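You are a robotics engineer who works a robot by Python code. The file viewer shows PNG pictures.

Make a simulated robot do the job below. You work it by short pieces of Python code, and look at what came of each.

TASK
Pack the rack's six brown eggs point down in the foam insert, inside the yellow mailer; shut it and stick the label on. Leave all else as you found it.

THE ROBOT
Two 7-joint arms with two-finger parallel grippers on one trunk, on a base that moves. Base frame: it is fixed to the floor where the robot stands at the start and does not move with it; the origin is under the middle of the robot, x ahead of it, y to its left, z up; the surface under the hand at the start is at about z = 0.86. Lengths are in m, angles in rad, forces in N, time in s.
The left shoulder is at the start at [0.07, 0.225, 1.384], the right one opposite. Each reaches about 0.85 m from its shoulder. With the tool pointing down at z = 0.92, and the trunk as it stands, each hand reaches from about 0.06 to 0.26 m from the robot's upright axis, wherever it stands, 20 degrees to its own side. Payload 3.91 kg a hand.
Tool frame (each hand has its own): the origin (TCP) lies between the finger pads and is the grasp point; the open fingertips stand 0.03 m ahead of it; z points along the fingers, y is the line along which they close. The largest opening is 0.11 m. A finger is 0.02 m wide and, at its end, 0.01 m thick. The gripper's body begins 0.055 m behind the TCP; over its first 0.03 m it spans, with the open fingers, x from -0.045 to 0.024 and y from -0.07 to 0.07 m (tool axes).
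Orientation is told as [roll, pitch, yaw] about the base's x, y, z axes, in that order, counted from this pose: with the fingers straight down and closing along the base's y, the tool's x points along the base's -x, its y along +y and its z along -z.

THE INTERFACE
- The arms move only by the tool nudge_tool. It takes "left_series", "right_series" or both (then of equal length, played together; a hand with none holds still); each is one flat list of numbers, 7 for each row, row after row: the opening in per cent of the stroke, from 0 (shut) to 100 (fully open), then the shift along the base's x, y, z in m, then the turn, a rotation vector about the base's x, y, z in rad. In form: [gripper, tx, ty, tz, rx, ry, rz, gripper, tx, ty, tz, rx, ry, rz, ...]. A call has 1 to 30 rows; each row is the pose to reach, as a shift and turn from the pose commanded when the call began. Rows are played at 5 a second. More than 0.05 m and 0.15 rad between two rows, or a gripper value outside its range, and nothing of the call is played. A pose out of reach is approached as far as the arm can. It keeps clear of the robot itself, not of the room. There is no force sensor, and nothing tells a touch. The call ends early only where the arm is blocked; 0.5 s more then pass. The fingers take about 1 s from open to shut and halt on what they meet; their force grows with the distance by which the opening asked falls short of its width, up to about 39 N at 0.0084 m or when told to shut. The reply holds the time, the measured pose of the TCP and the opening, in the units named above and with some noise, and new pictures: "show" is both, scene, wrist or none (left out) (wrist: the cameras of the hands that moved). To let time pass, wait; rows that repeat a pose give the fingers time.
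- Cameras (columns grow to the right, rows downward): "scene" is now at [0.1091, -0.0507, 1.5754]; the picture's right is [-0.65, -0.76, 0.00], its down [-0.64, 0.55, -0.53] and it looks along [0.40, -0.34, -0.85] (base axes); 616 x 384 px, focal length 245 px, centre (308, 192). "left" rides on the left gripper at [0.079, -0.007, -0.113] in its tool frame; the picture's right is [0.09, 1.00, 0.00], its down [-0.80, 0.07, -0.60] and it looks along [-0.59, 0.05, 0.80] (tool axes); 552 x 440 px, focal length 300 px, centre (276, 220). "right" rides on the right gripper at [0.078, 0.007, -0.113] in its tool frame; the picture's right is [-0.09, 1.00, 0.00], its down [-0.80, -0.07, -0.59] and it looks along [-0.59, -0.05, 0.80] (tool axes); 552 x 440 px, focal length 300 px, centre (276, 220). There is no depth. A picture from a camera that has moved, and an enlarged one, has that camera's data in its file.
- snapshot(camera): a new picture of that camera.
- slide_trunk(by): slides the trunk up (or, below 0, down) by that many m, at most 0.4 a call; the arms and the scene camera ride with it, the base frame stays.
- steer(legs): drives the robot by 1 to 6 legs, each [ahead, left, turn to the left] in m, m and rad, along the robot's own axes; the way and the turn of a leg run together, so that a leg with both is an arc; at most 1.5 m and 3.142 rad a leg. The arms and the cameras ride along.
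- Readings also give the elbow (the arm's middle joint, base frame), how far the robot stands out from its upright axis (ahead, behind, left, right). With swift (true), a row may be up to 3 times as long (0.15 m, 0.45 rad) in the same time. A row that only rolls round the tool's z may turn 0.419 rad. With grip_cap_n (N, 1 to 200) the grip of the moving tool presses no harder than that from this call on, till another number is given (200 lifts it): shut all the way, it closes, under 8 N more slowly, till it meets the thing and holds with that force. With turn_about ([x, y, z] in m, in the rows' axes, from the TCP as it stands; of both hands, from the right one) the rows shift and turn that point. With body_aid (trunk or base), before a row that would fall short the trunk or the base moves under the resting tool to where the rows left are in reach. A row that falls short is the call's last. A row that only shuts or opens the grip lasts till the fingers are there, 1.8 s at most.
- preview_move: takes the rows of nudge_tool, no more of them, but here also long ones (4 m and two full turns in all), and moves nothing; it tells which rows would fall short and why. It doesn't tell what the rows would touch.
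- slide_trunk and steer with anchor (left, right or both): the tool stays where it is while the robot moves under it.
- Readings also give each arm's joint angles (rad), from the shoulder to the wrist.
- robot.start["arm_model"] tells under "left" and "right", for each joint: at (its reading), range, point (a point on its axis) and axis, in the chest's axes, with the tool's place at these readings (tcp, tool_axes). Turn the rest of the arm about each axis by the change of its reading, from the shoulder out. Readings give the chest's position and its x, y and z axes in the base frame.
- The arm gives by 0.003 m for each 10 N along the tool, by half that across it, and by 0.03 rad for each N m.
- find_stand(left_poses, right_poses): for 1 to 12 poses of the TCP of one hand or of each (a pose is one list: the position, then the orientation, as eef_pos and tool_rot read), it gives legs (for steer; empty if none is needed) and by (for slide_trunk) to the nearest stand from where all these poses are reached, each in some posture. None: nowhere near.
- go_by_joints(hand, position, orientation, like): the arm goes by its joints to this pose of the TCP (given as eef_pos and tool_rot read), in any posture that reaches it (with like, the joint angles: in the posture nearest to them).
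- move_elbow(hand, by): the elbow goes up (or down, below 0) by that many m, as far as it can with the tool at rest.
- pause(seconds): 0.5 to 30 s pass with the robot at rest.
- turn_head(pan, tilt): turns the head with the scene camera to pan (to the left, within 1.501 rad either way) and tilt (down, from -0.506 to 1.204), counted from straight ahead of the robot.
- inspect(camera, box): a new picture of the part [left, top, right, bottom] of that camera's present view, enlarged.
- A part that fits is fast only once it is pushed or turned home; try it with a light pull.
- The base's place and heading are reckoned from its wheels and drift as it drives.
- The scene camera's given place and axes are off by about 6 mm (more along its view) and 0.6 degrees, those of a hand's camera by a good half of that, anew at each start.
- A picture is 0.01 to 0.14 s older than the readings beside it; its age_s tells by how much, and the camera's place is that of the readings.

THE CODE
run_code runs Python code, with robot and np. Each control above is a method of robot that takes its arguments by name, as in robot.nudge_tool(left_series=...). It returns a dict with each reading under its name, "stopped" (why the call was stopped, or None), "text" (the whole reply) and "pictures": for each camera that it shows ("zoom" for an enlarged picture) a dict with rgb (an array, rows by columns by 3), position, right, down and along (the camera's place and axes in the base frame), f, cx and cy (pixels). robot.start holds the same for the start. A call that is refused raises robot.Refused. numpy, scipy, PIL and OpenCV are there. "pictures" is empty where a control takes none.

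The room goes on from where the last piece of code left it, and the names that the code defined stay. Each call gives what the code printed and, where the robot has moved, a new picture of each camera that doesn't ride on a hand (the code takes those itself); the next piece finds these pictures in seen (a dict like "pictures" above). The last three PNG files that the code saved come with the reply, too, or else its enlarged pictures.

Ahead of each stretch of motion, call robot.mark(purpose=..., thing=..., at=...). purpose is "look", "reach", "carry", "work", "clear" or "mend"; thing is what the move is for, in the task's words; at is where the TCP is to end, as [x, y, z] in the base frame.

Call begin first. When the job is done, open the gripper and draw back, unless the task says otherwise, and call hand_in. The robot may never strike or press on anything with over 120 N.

Request:
begin()

```text
The code runs in /workdir/runs/start0.
t: 0.0
left_eef_pos: [0.3683, -0.0739, 1.0154]
left_tool_rot: [0.003, 0.001, -0.001]
left_gripper_width: 0.1101
left_joint angles: [0.159, -0.113, -0.819, 1.754, 0.105, -1.944, 0.726]
left_elbow: [0.1304, 0.1751, 1.093]
right_eef_pos: [0.3542, -0.4825, 1.0925]
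right_tool_rot: [0.001, 0.002, 0.002]
right_gripper_width: 0.1101
right_joint angles: [-0.223, 2.194, -0.387, 1.969, -0.757, 0.333, 2.059]
right_elbow: [0.127, -0.4734, 1.547]
trunk travel left (down, up): [-0.879, 0.061]
robot x, y, heading: [0.0015, 0.003, -0.002]
stands out: [0.421, 0.265, 0.282, 0.553]
chest position: [0.0044, -0.0028, 1.3844]
chest axes: [[1.0, 0.0, -0.0027], [0.0, 1.0, 0.0024], [0.0027, -0.0024, 1.0]]
head pan, tilt: [-0.709, 1.011]
at 0 s; pictures: scene
```

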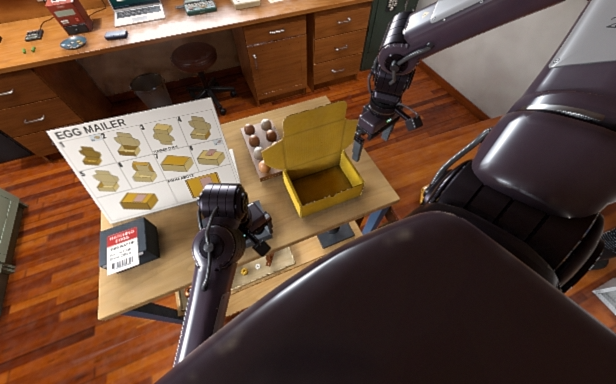

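```python
print(robot.start.keys())
print(robot.start['arm_model'])
from PIL import Image
def save(p,name,scale=1):
    im=Image.fromarray(p['rgb'])
    if scale!=1: im=im.resize((int(im.width*scale),int(im.height*scale)),Image.LANCZOS)
    im.save(name)
r=robot.inspect(camera='scene',box=[40,90,250,230]); save(r['pictures']['zoom'],'a.png'); print(r['pictures']['zoom']['rgb'].shape)
r=robot.inspect(camera='scene',box=[225,90,385,230]); save(r['pictures']['zoom'],'b.png')
r=robot.inspect(camera='scene',box=[80,170,320,320]); save(r['pictures']['zoom'],'c.png')
print(r['text'])
```

```text
dict_keys(['stopped', 'text', 't', 'left_eef_pos', 'left_tool_rot', 'left_gripper_width', 'left_joint angles', 'left_elbow', 'right_eef_pos', 'right_tool_rot', 'right_gripper_width', 'right_joint angles', 'right_elbow', 'trunk travel left (down, up)', 'robot x, y, heading', 'stands out', 'chest position', 'chest axes', 'head pan, tilt', 'pictures', 'arm_model'])
{'left': {'at': [0.1583, -0.11362, -0.81891, 1.75423, 0.10507, -1.94447, 0.72641], 'range': [[-1.15192, 2.96706], [-0.40143, 2.56563], [-2.56563, 2.56563], [0.03491, 2.51327], [-1.46608, 1.46608], [-2.00713, 2.00713], [-3.00197, 3.00197]], 'point': [[0.0662, 0.1583, 0.0], [0.0662, 0.2283, -0.0002], [0.0805, 0.2179, -0.0884], [0.1272, 0.1791, -0.2904], [0.3097, -0.023, -0.204], [0.3617, -0.0693, -0.1762], [0.362, -0.0695, -0.2312]], 'axis': [[0.0, -1.0, 0.0024], [0.9871, 0.0004, 0.1603], [-0.1593, 0.1158, 0.9804], [-0.7334, -0.6787, -0.039], [-0.2771, 0.2461, 0.9288], [-0.6642, -0.7476, -0.0001], [-0.0045, 0.0039, 1.0]], 'slides': [False, False, False, False, False, False, False], 'tcp': [0.3626, -0.07, -0.3662], 'tool_axes': [[-1.0, -0.0001, -0.0045], [0.0, 1.0, -0.0039], [0.0045, -0.0039, -1.0]]}, 'right': {'at': [-0.22323, 2.1937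, -0.38781, 1.96908, -0.75782, 0.33318, 2.05914], 'range': [[-1.15192, 2.96706], [-0.40143, 2.56563], [-2.56563, 2.56563], [0.03491, 2.51327], [-1.46608, 1.46608], [-2.00713, 2.00713], [-3.00197, 3.00197]], 'point': [[0.0662, -0.1517, 0.0007], [0.0662, -0.2217, 0.0009], [0.0777, -0.2946, 0.0523], [0.1212, -0.4694, 0.1622], [0.3356, -0.4547, -0.0261], [0.3474, -0.4766, -0.0968], [0.3476, -0.4768, -0.1518]], 'axis': [[0.0, -1.0, 0.0024], [-0.9758, 0.0005, 0.2188], [0.1276, -0.8108, 0.5712], [0.5335, 0.5416, 0.6496], [0.4419, -0.8334, 0.3319], [0.8832, 0.469, 0.0018], [0.004, -0.0037, -1.0]], 'slides': [False, False, False, False, False, False, False], 'tcp': [0.3481, -0.4773, -0.2868], 'tool_axes': [[-1.0, 0.0001, -0.004], [0.0002, 1.0, -0.0037], [0.004, -0.0037, -1.0]]}}
(384, 616, 3)
2.56 times; it has an f, cx and cy of its own
at 0 s; pictures: a.png, b.png, c.png
```

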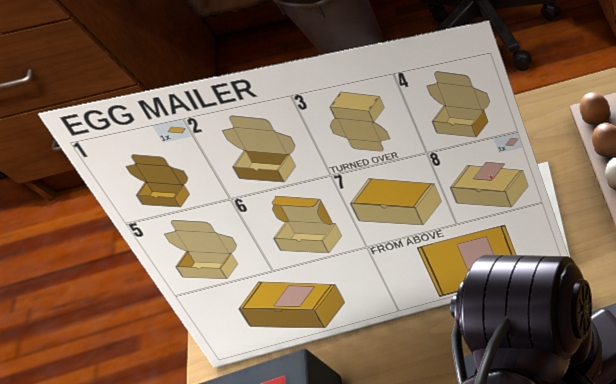

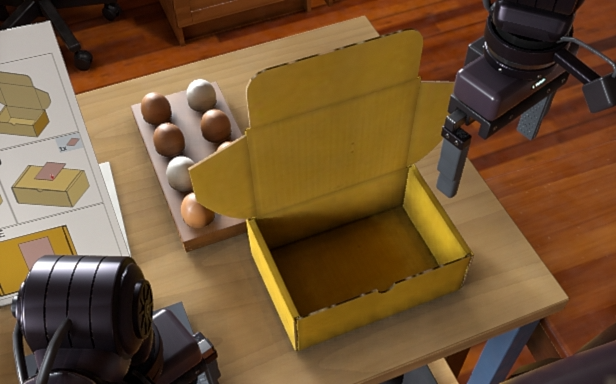

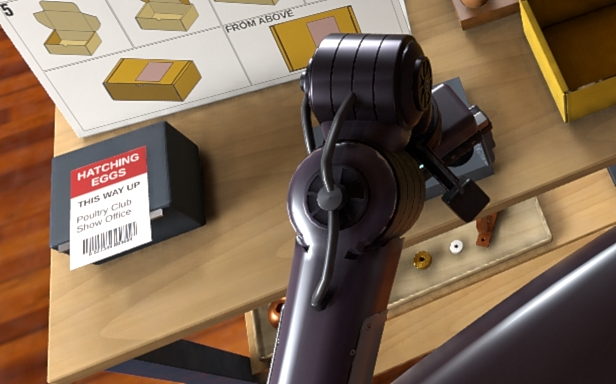

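```python
def zoom(cam,box,name=None,scale=1):
    r=robot.inspect(camera=cam,box=box); p=r['pictures']['zoom']
    if name: save(p,name,scale)
    return p
zoom('scene',[55,115,155,178],'a.png',2)
zoom('scene',[135,100,235,163],'b.png',2)
zoom('scene',[75,150,175,213],'c.png',2)
```

```text
at 0 s; pictures: a.png, b.png, c.png
```

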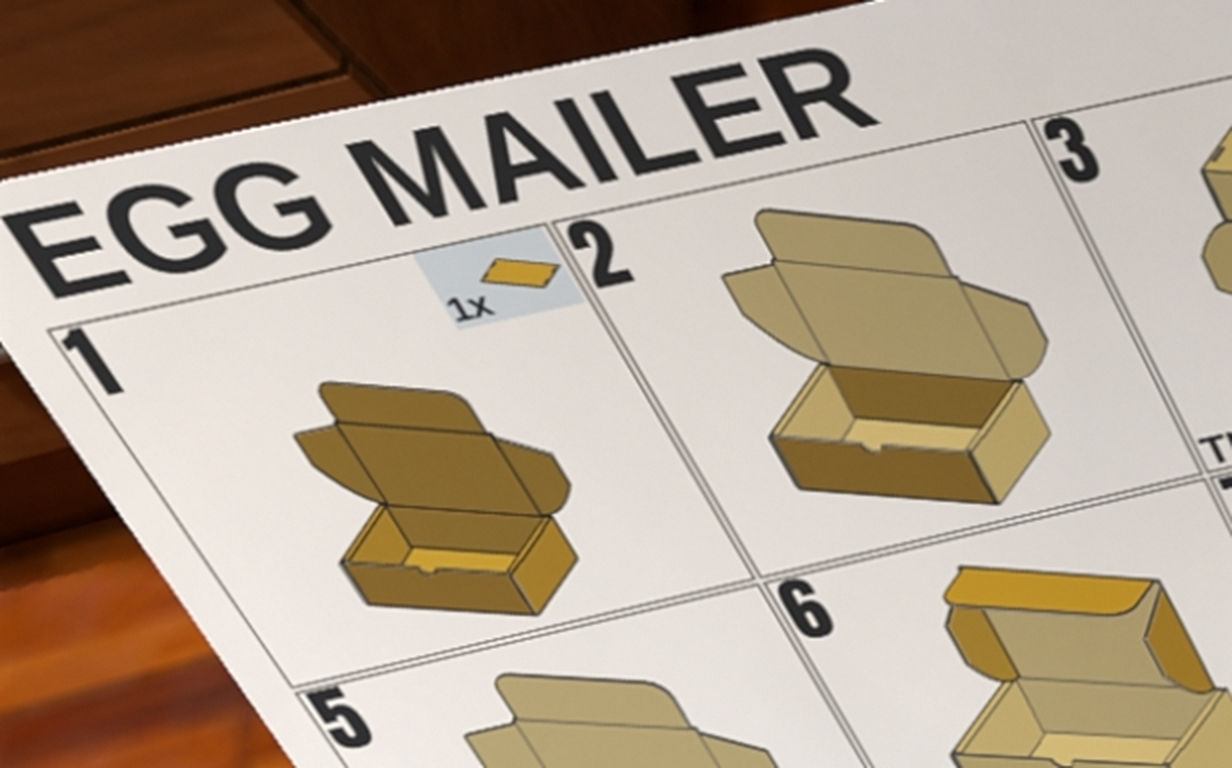

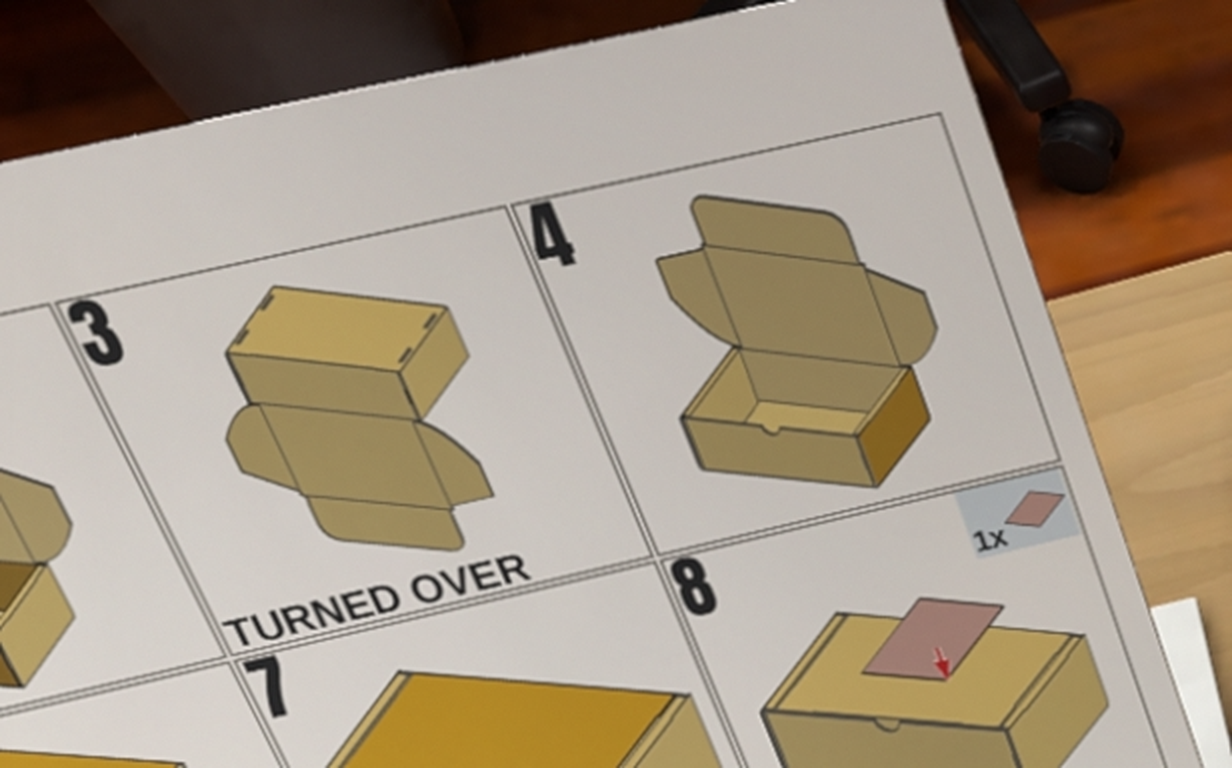

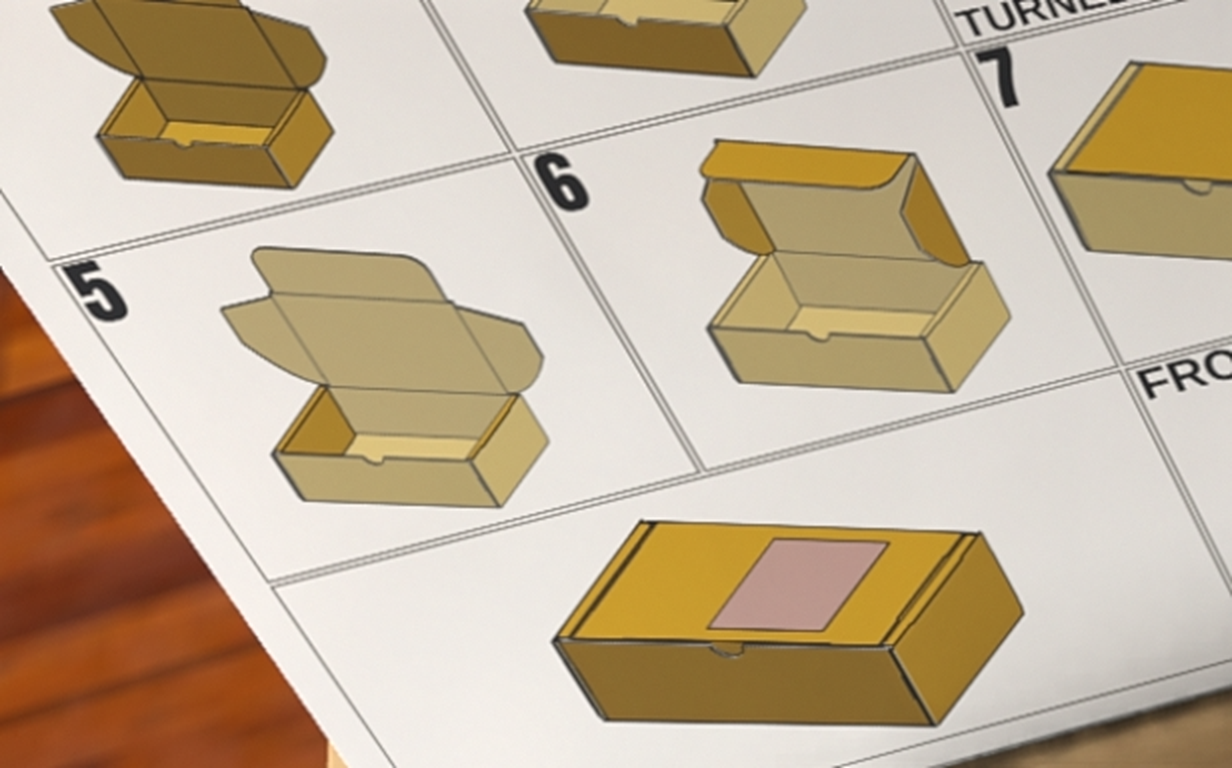

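```python
zoom('scene',[140,135,240,198],'a.png',2)
def snap(cam,name=None,scale=1):
    r=robot.snapshot(camera=cam); p=r['pictures'][cam]
    if name: save(p,name,scale)
    return p
L0=snap('left','b.png',2); R0=snap('right','c.png',2)
S0=snap('scene')
for p in (L0,R0,S0): print({k:v for k,v in p.items() if k!='rgb'})
```

```text
{'position': array([ 0.2903, -0.081 ,  1.1278]), 'right': array([-8.770e-02,  9.961e-01,  3.000e-04]), 'down': array([0.8016, 0.0704, 0.5937]), 'along': array([ 0.5914,  0.0522, -0.8046]), 'f': 299.9, 'cx': 276.0, 'cy': 220.0, 'age_s': 0.029}
{'position': array([ 0.2752, -0.4754,  1.2063]), 'right': array([8.810e-02, 9.961e-01, 5.000e-04]), 'down': array([ 0.8014, -0.0712,  0.5939]), 'along': array([ 0.5916, -0.052 , -0.8046]), 'f': 299.9, 'cx': 276.0, 'cy': 220.0, 'age_s': 0.035}
{'position': array([ 0.1091, -0.0507,  1.5754]), 'right': array([-0.6505, -0.7595,  0.    ]), 'down': array([-0.6449,  0.5524, -0.5281]), 'along': array([ 0.4011, -0.3435, -0.8492]), 'f': 244.7, 'cx': 308.0, 'cy': 192.0, 'age_s': 0.043}
at 0 s; pictures: a.png, b.png, c.png
```

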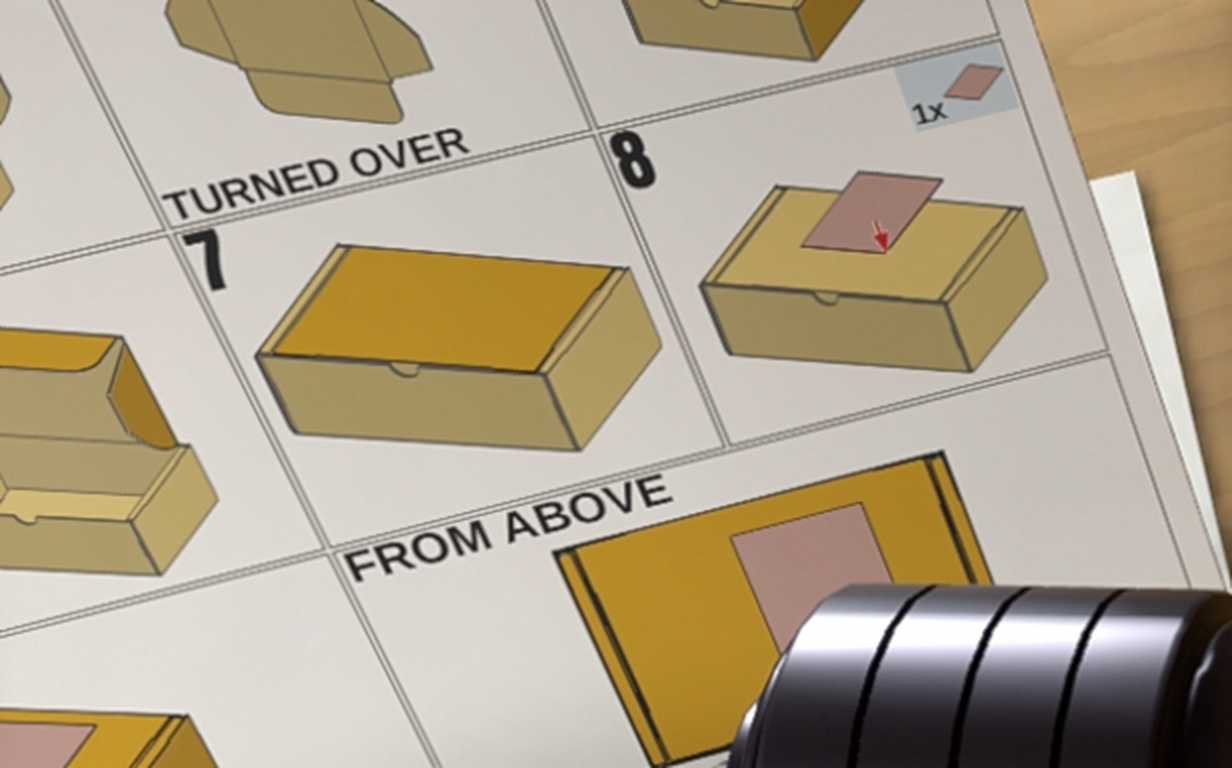

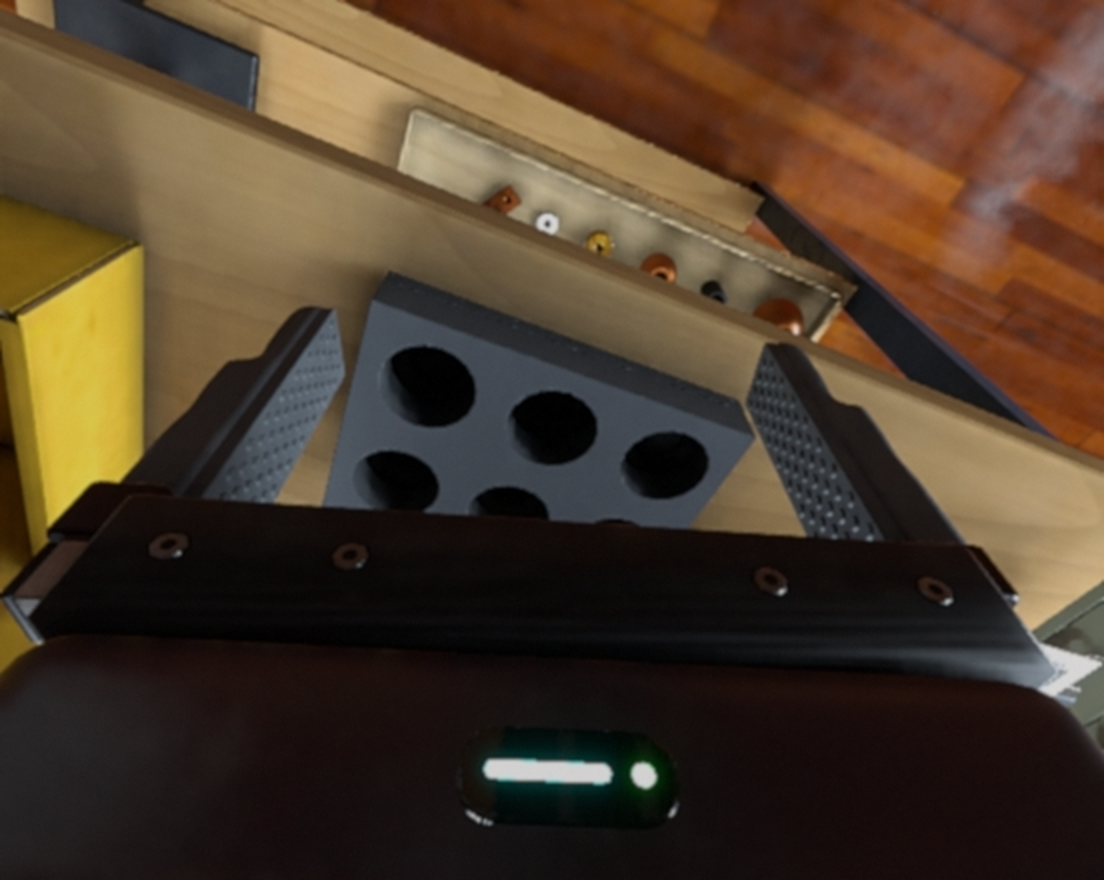

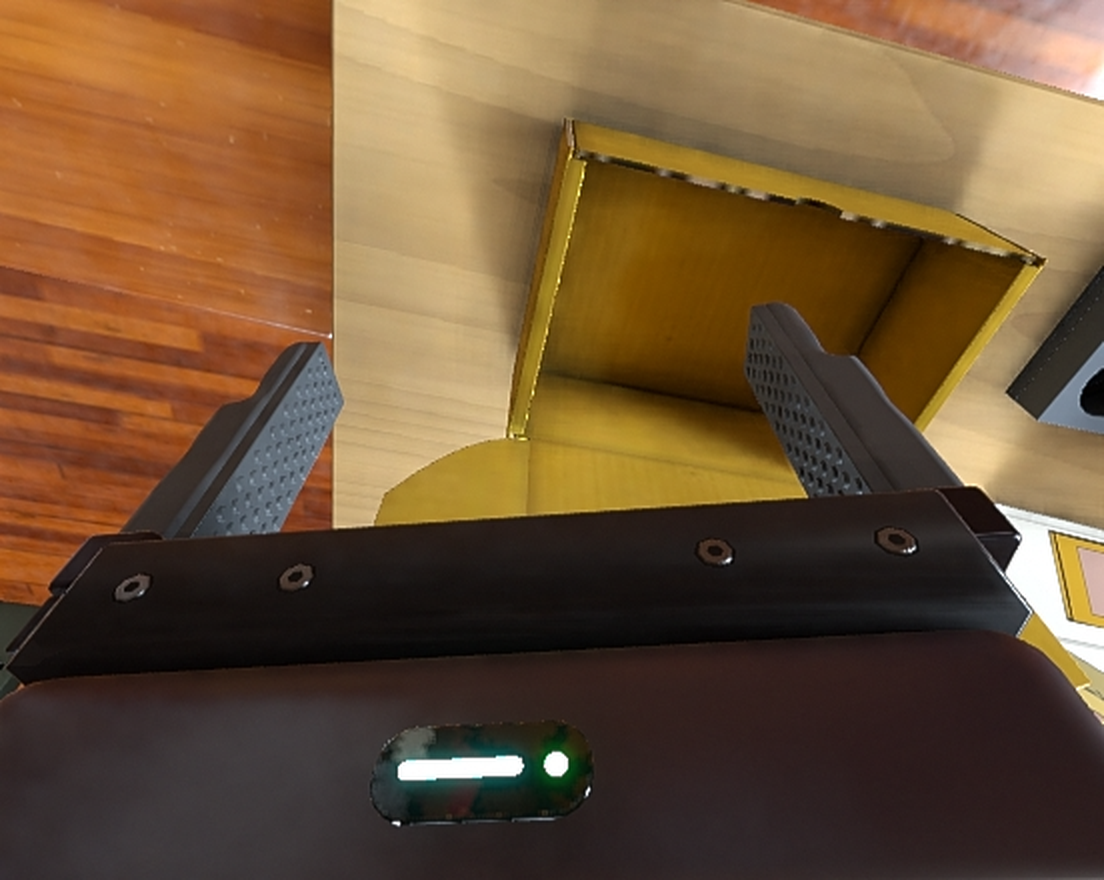

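```python
Zbox=zoom('scene',[270,140,370,222],'a.png',2)
Zegg=zoom('scene',[230,110,310,190],'b.png',2)
Zlid=zoom('scene',[255,95,365,180],'c.png',2)
for p in (Zbox,Zegg,Zlid): print(p['rgb'].shape,p['f'],p['cx'],p['cy'],p['along'])
```

```text
(384, 616, 3) 1145.7 251.8 243.5 [ 0.4011 -0.3435 -0.8492]
(384, 616, 3) 1174.4 490.4 393.6 [ 0.4011 -0.3435 -0.8492]
(384, 616, 3) 1105.3 299.0 438.2 [ 0.4011 -0.3435 -0.8492]
at 0 s; pictures: a.png, b.png, c.png
```

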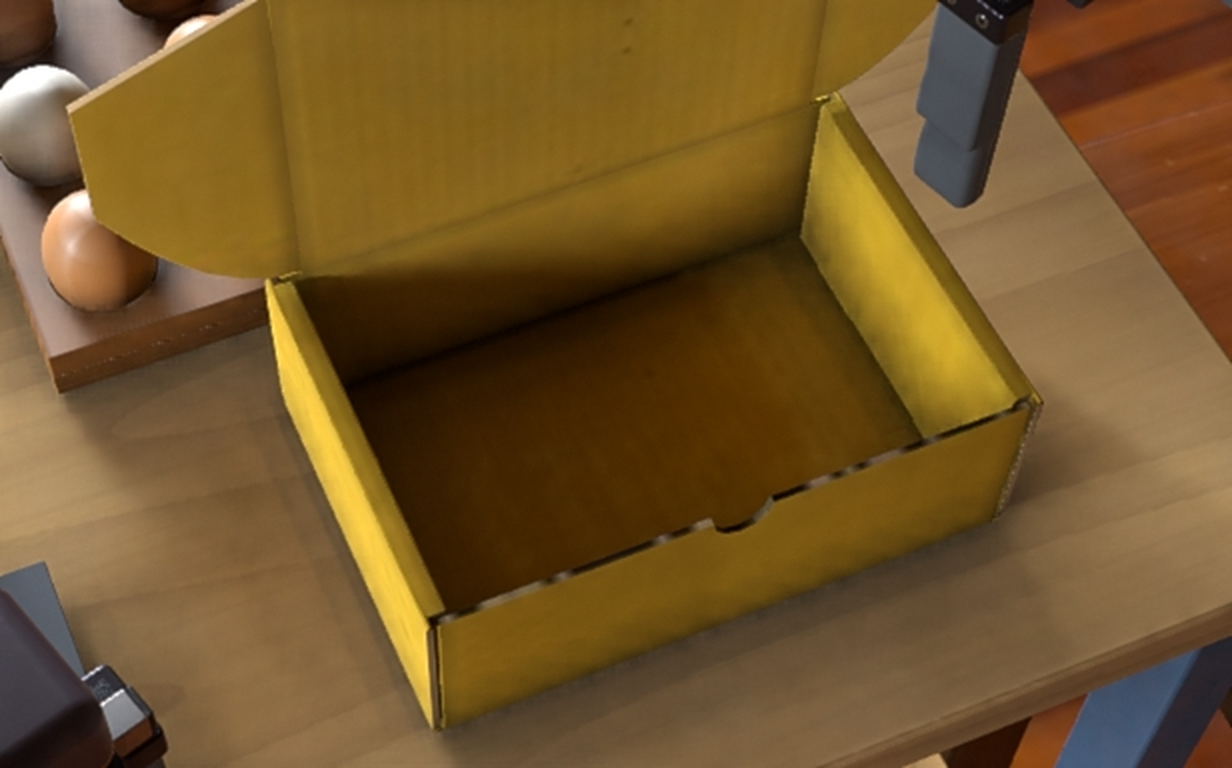

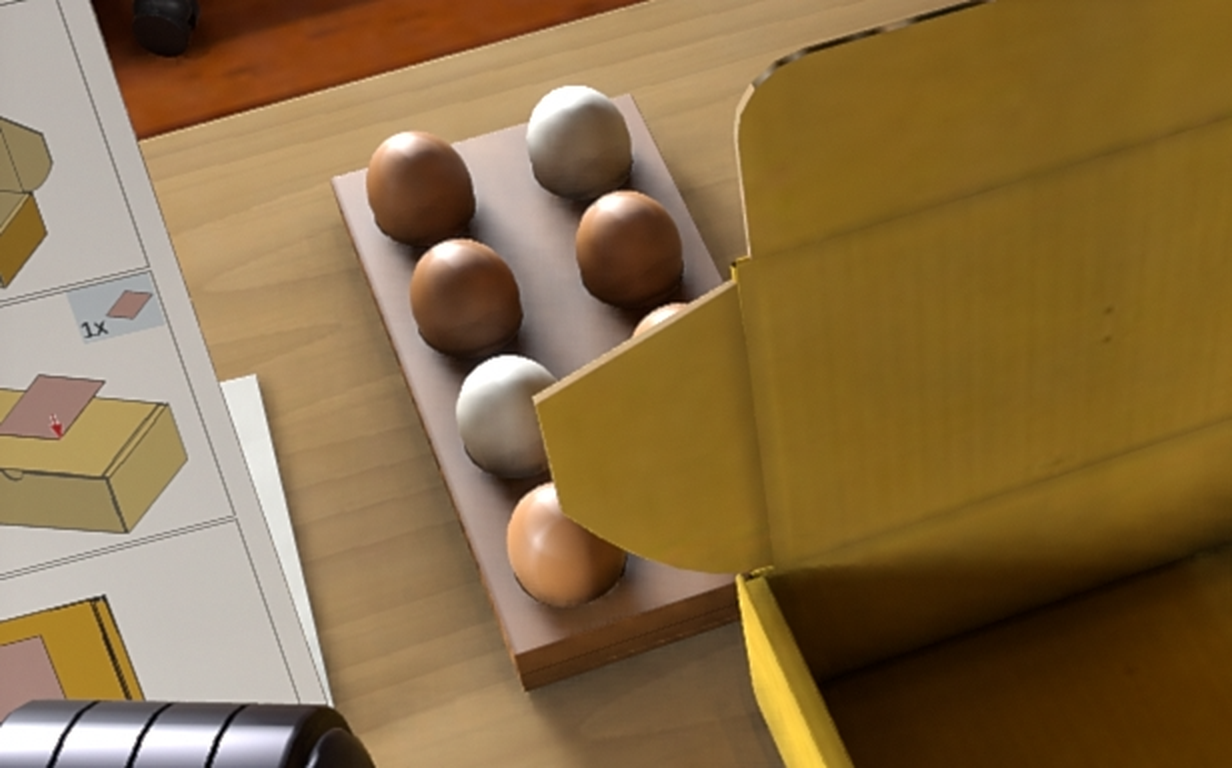

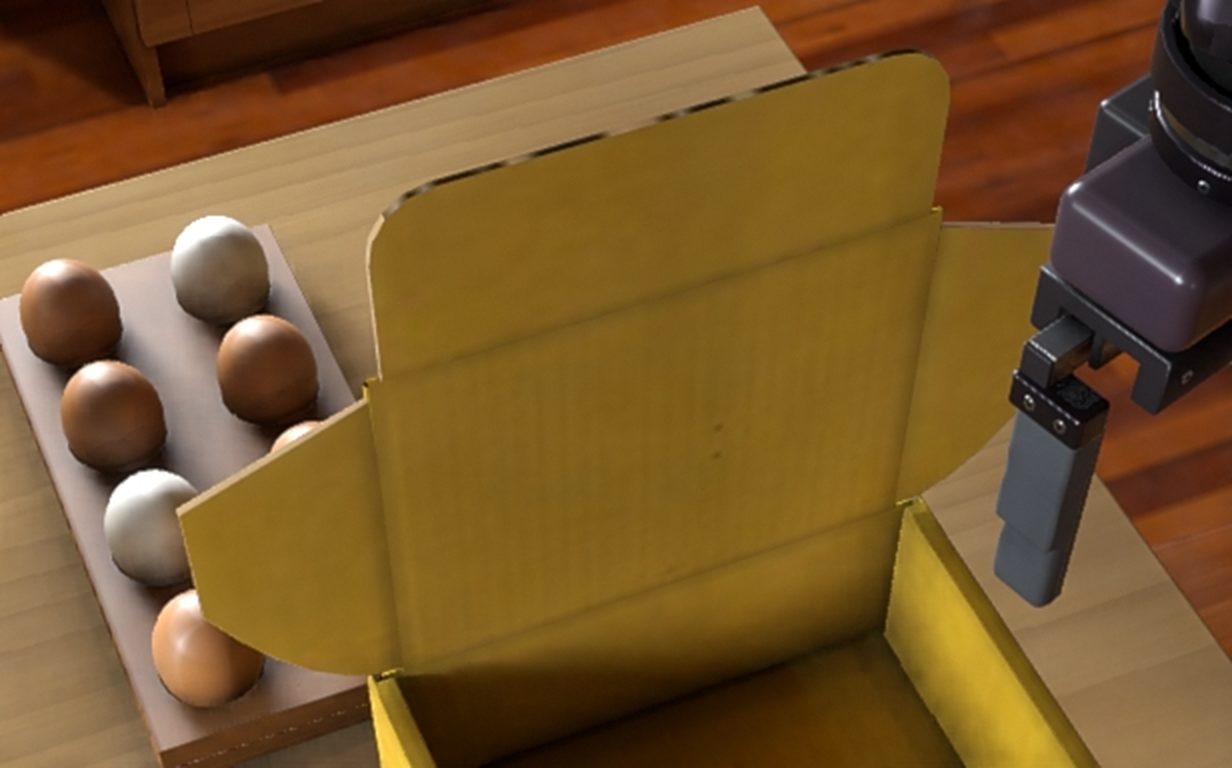

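```python
np.set_printoptions(precision=4,suppress=True,linewidth=150)
from scipy.spatial.transform import Rotation as Rot
import cv2
def ray(p,u,v,s=1):
    u=u/s; v=v/s
    d=np.array(p['along'])+np.array(p['right'])*(u-p['cx'])/p['f']+np.array(p['down'])*(v-p['cy'])/p['f']
    return np.array(p['position']),d/np.linalg.norm(d)
def onz(p,u,v,z,s=1):
    o,d=ray(p,u,v,s); return o+d*(z-o[2])/d[2]
def tri(*rays):
    A=np.zeros((3,3));b=np.zeros(3)
    for o,d in rays:
        M=np.eye(3)-np.outer(d,d);A+=M;b+=M@o
    x=np.linalg.solve(A,b)
    return x,np.array([np.linalg.norm(np.cross(x-o,d)) for o,d in rays])
def proj(p,X,s=1):
    X=np.array(X)-p['position']; z=X@p['along']
    return np.stack([(p['cx']+p['f']*(X@p['right'])/z)*s,(p['cy']+p['f']*(X@p['down'])/z)*s],-1)
print('FL top',tri(ray(Zbox,432,622,2),ray(R0,1045,261,2),ray(L0,12,316,2)))
print('FL bot',tri(ray(Zbox,436,728,2),ray(R0,958,214,2),ray(L0,140,244,2)))
print('FR top',tri(ray(Zbox,1042,402,2),ray(R0,571,150,2)))
print('FR bot',tri(ray(Zbox,1000,517,2),ray(R0,567,119,2)))
print('BR top',tri(ray(Zbox,836,94,2),ray(R0,508,437,2)))
print('foam BR top',tri(ray(Zbox,45,563,2),ray(R0,1040,422,2)))
ZfR=zoom('right',[440,100,552,230],'a.png',2)
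ZfL=zoom('left',[150,120,390,280],'b.png',2)
Zf=zoom('scene',[225,185,290,245],'c.png',2)
```

```text
FL top (array([ 0.3915, -0.2588,  0.9359]), array([0.0037, 0.0007, 0.003 ]))
FL bot (array([ 0.3919, -0.2575,  0.8599]), array([0.0041, 0.0011, 0.003 ]))
FR top (array([ 0.3243, -0.4725,  0.9299]), array([0.0033, 0.0033]))
FR bot (array([ 0.3243, -0.4726,  0.8534]), array([0.0028, 0.0028]))
BR top (array([ 0.4655, -0.516 ,  0.9353]), array([0.0039, 0.0039]))
foam BR top (array([ 0.5138, -0.1877,  0.8941]), array([0.0034, 0.0034]))
at 0 s; pictures: a.png, b.png, c.png
```

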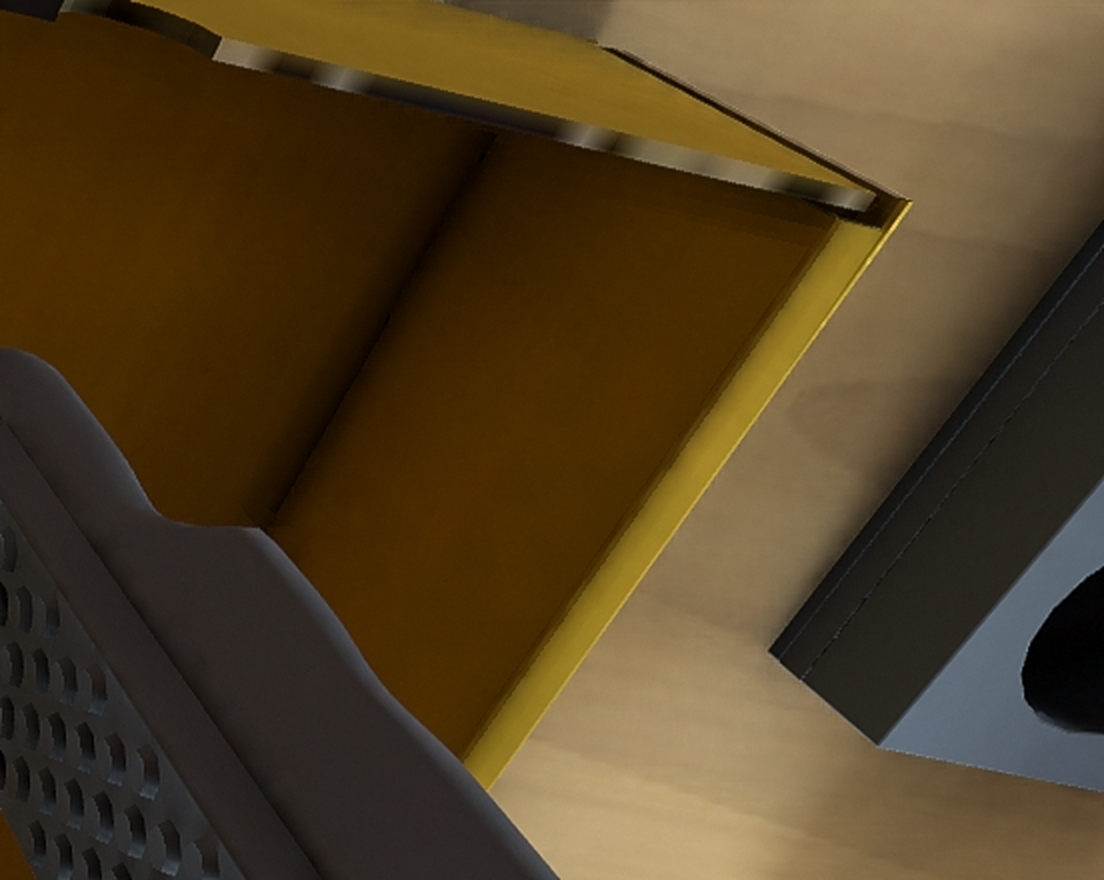

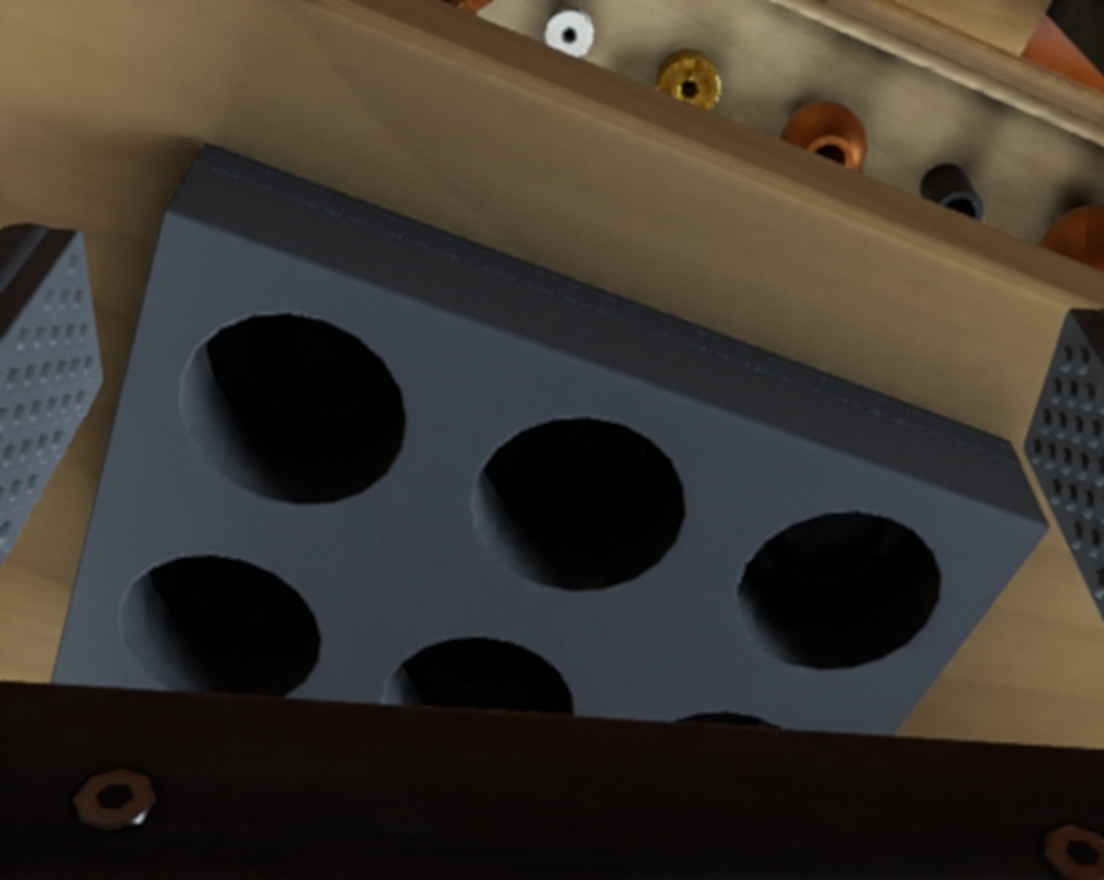

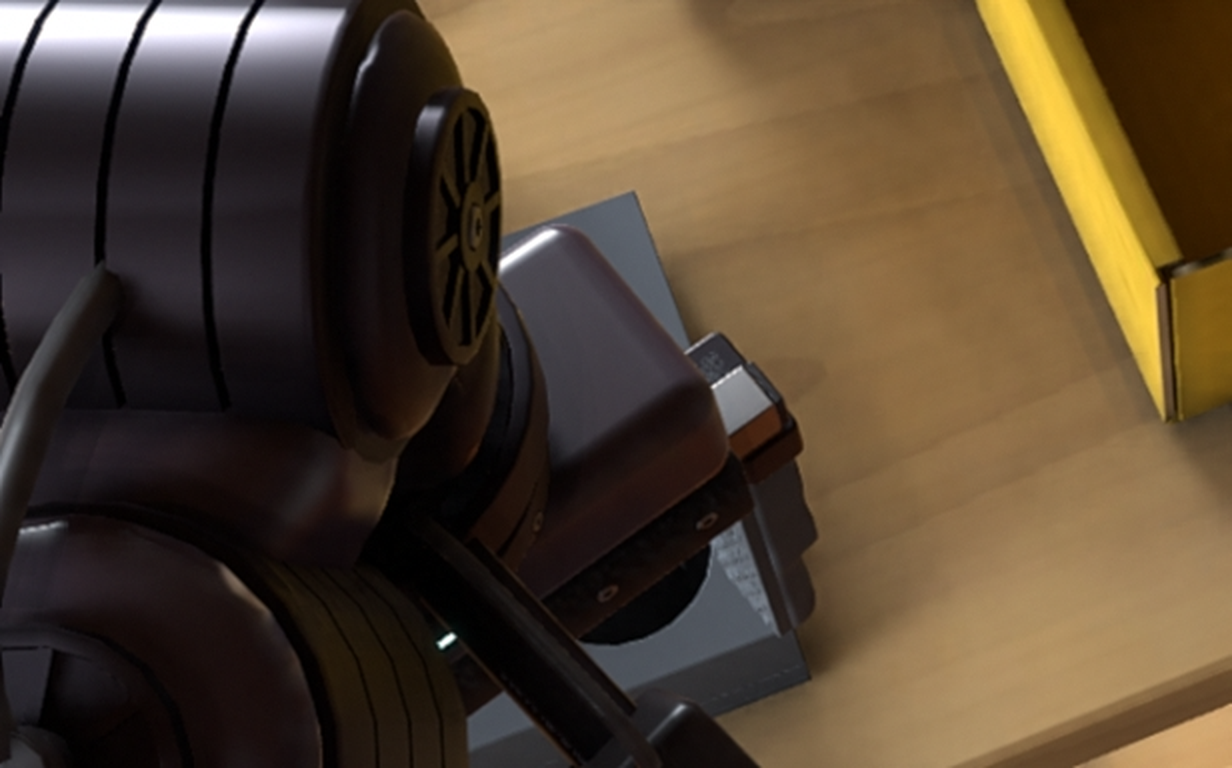

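```python
print('foam FR bot',tri(ray(Zf,809,680,2),ray(ZfL,205,144,2)))
print('foam BR top',tri(ray(Zf,634,192,2),ray(ZfR,878,744,2)))
zt=0.858
print('FR bot',onz(ZfL,205,144,zt,2),'FL bot',onz(ZfL,1010,440,zt,2),'BR bot',onz(ZfR,770,652,zt,2))
for h in (0.89,0.895,0.90):
    print(h,'FR top',onz(ZfL,166,211,h,2),'FL top',onz(ZfL,1048,526,h,2),'BR top',onz(ZfR,878,744,h,2))
h=0.896
for uv in [(293,408),(578,503),(838,590),(220,630)]: print('hole',onz(ZfL,*uv,h,2))
print('hole edges',onz(ZfL,472,503,h,2),onz(ZfL,685,503,h,2))
print('rack',[onz(Zegg,*uv,z,2) for uv,z in [((525,690),zt),((515,655),zt+.025),((332,180),zt+.025),((631,95),zt+.025)]])
for uv in [(420,188),(466,298),(510,416),(566,545),(580,142),(629,249)]: print('egg',onz(Zegg,*uv,zt+.04,2))
print('table',[onz(S0,*uv,zt) for uv in [(98,318),(399,199),(327,96),(100,212)]])
print('box', [onz(Zbox,*uv,.933,2) for uv in [(432,622),(1042,402),(836,94),(265,280)]])
zoom('scene',[235,112,285,152],'a.png',2)
zoom('scene',[240,140,290,180],'b.png',2)
Zlab=zoom('scene',[90,205,175,285],'c.png',2)
```

```text
foam FR bot (array([ 0.4005, -0.1504,  0.8443]), array([0.0032, 0.0032]))
foam BR top (array([ 0.5147, -0.1878,  0.8919]), array([0.0025, 0.0025]))
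FR bot [ 0.3985 -0.1471  0.858 ] FL bot [0.4535 0.0335 0.858 ] BR bot [ 0.5186 -0.1863  0.858 ]
0.89 FR top [ 0.3991 -0.1473  0.89  ] FL top [0.4548 0.0339 0.89  ] BR top [ 0.5192 -0.1852  0.89  ]
0.895 FR top [ 0.3968 -0.1459  0.895 ] FL top [0.4513 0.0315 0.895 ] BR top [ 0.5154 -0.1898  0.895 ]
0.9 FR top [ 0.3945 -0.1445  0.9   ] FL top [0.4478 0.0291 0.9   ] BR top [ 0.5115 -0.1944  0.9   ]
hole [ 0.4355 -0.1245  0.896 ]
hole [ 0.4533 -0.0669  0.896 ]
hole [ 0.4713 -0.0091  0.896 ]
hole [ 0.4943 -0.1425  0.896 ]
hole edges [ 0.4552 -0.0886  0.896 ] [ 0.4514 -0.045   0.896 ]
rack [array([ 0.5895, -0.2406,  0.858 ]), array([ 0.5877, -0.2399,  0.883 ]), array([ 0.8353, -0.3193,  0.883 ]), array([ 0.796 , -0.4432,  0.883 ])]
egg [ 0.7926 -0.3381  0.898 ]
egg [ 0.7304 -0.3184  0.898 ]
egg [ 0.6694 -0.2971  0.898 ]
egg [ 0.6056 -0.2777  0.898 ]
egg [ 0.7722 -0.4025  0.898 ]
egg [ 0.7103 -0.3822  0.898 ]
table [array([0.5105, 0.3286, 0.858 ]), array([ 0.2259, -0.5571,  0.858 ]), array([ 0.7836, -0.7426,  0.858 ]), array([0.8337, 0.2285, 0.858 ])]
box [array([ 0.3889, -0.2603,  0.933 ]), array([ 0.3199, -0.4707,  0.933 ]), array([ 0.4625, -0.5151,  0.933 ]), array([ 0.5316, -0.3026,  0.933 ])]
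at 0 s; pictures: a.png, b.png, c.png
```

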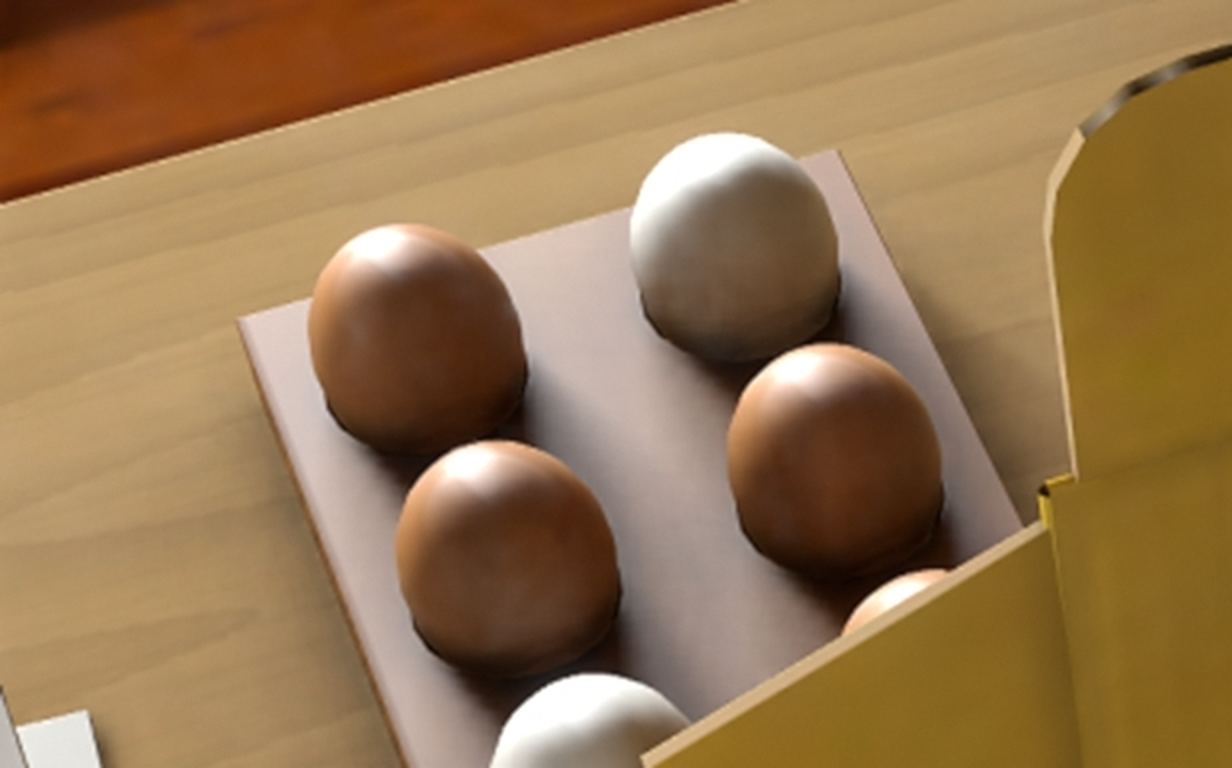

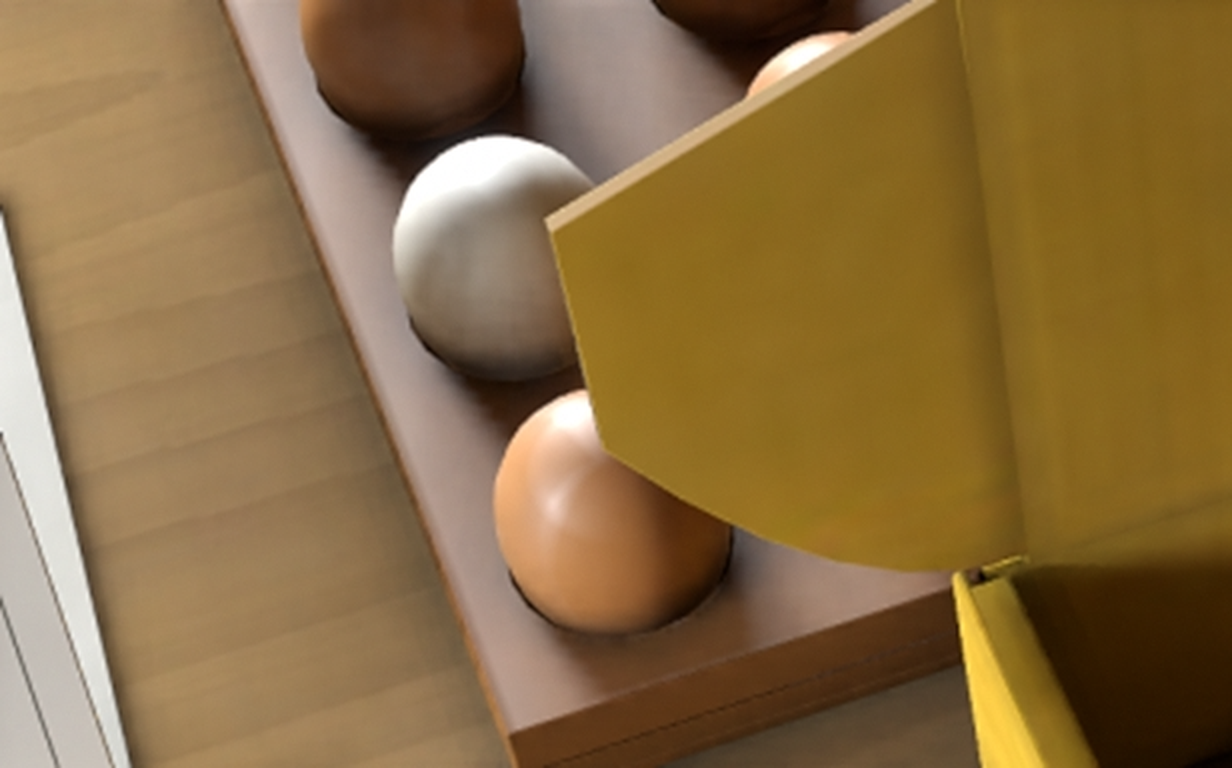

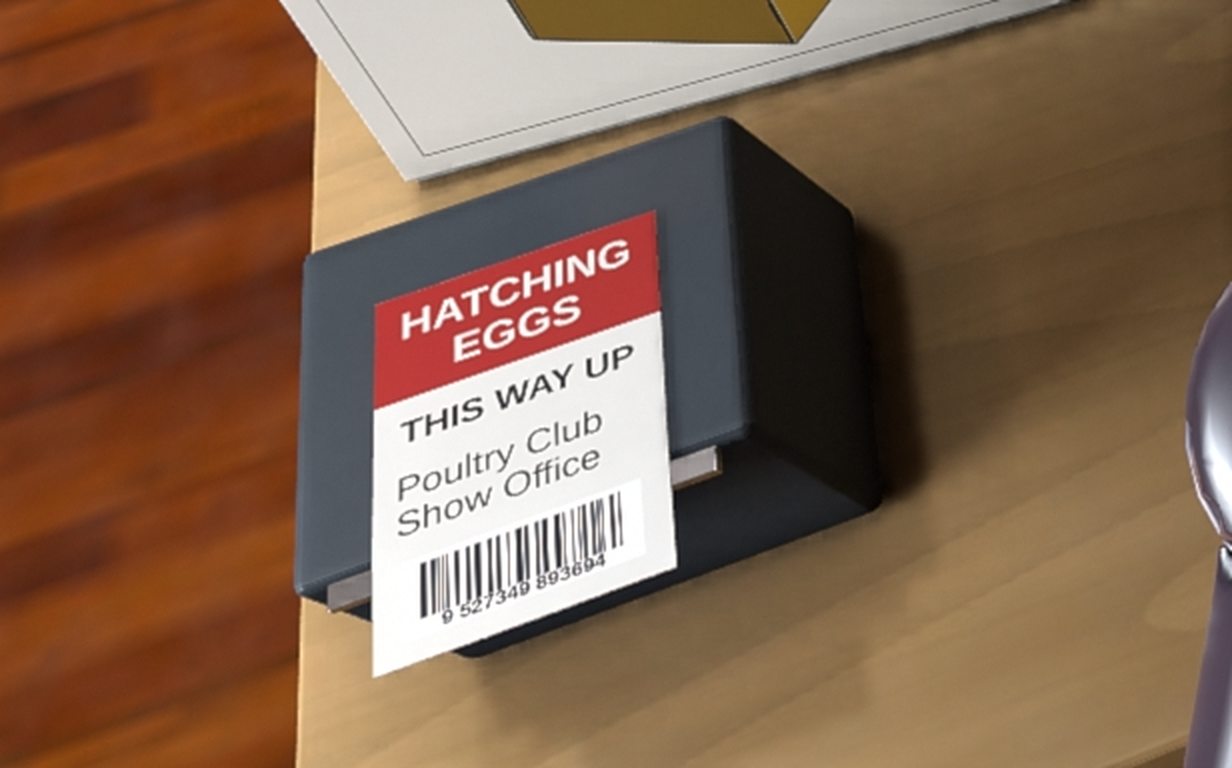

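```python
E1=zoom('scene',[228,112,292,152]); E2=zoom('scene',[232,138,296,178])
print(E1['f'],E2['f'])
def crop(p,box,name,s=4,gamma=1,grid=None):
    l,t,r,b=box
    a=p['rgb'][t:b,l:r].astype(float)/255
    a=(a**gamma*255).astype(np.uint8)
    a=cv2.resize(a,None,fx=s,fy=s,interpolation=cv2.INTER_CUBIC)
    if grid:
        for x in range((l//grid+1)*grid,r,grid):
            cv2.line(a,((x-l)*s,0),((x-l)*s,12),(0,255,255),1); cv2.putText(a,str(x),((x-l)*s+2,24),0,0.4,(0,255,255),1)
        for y in range((t//grid+1)*grid,b,grid):
            cv2.line(a,(0,(y-t)*s),(12,(y-t)*s),(0,255,255),1); cv2.putText(a,str(y),(14,(y-t)*s+4),0,0.4,(0,255,255),1)
    Image.fromarray(a).save(name)
crop(E1,[160,70,460,330],'a.png',4,0.6,20)
crop(E2,[200,70,420,320],'b.png',4,0.6,20)
```

```text
2348.7 2348.7
at 0 s; pictures: a.png, b.png
```

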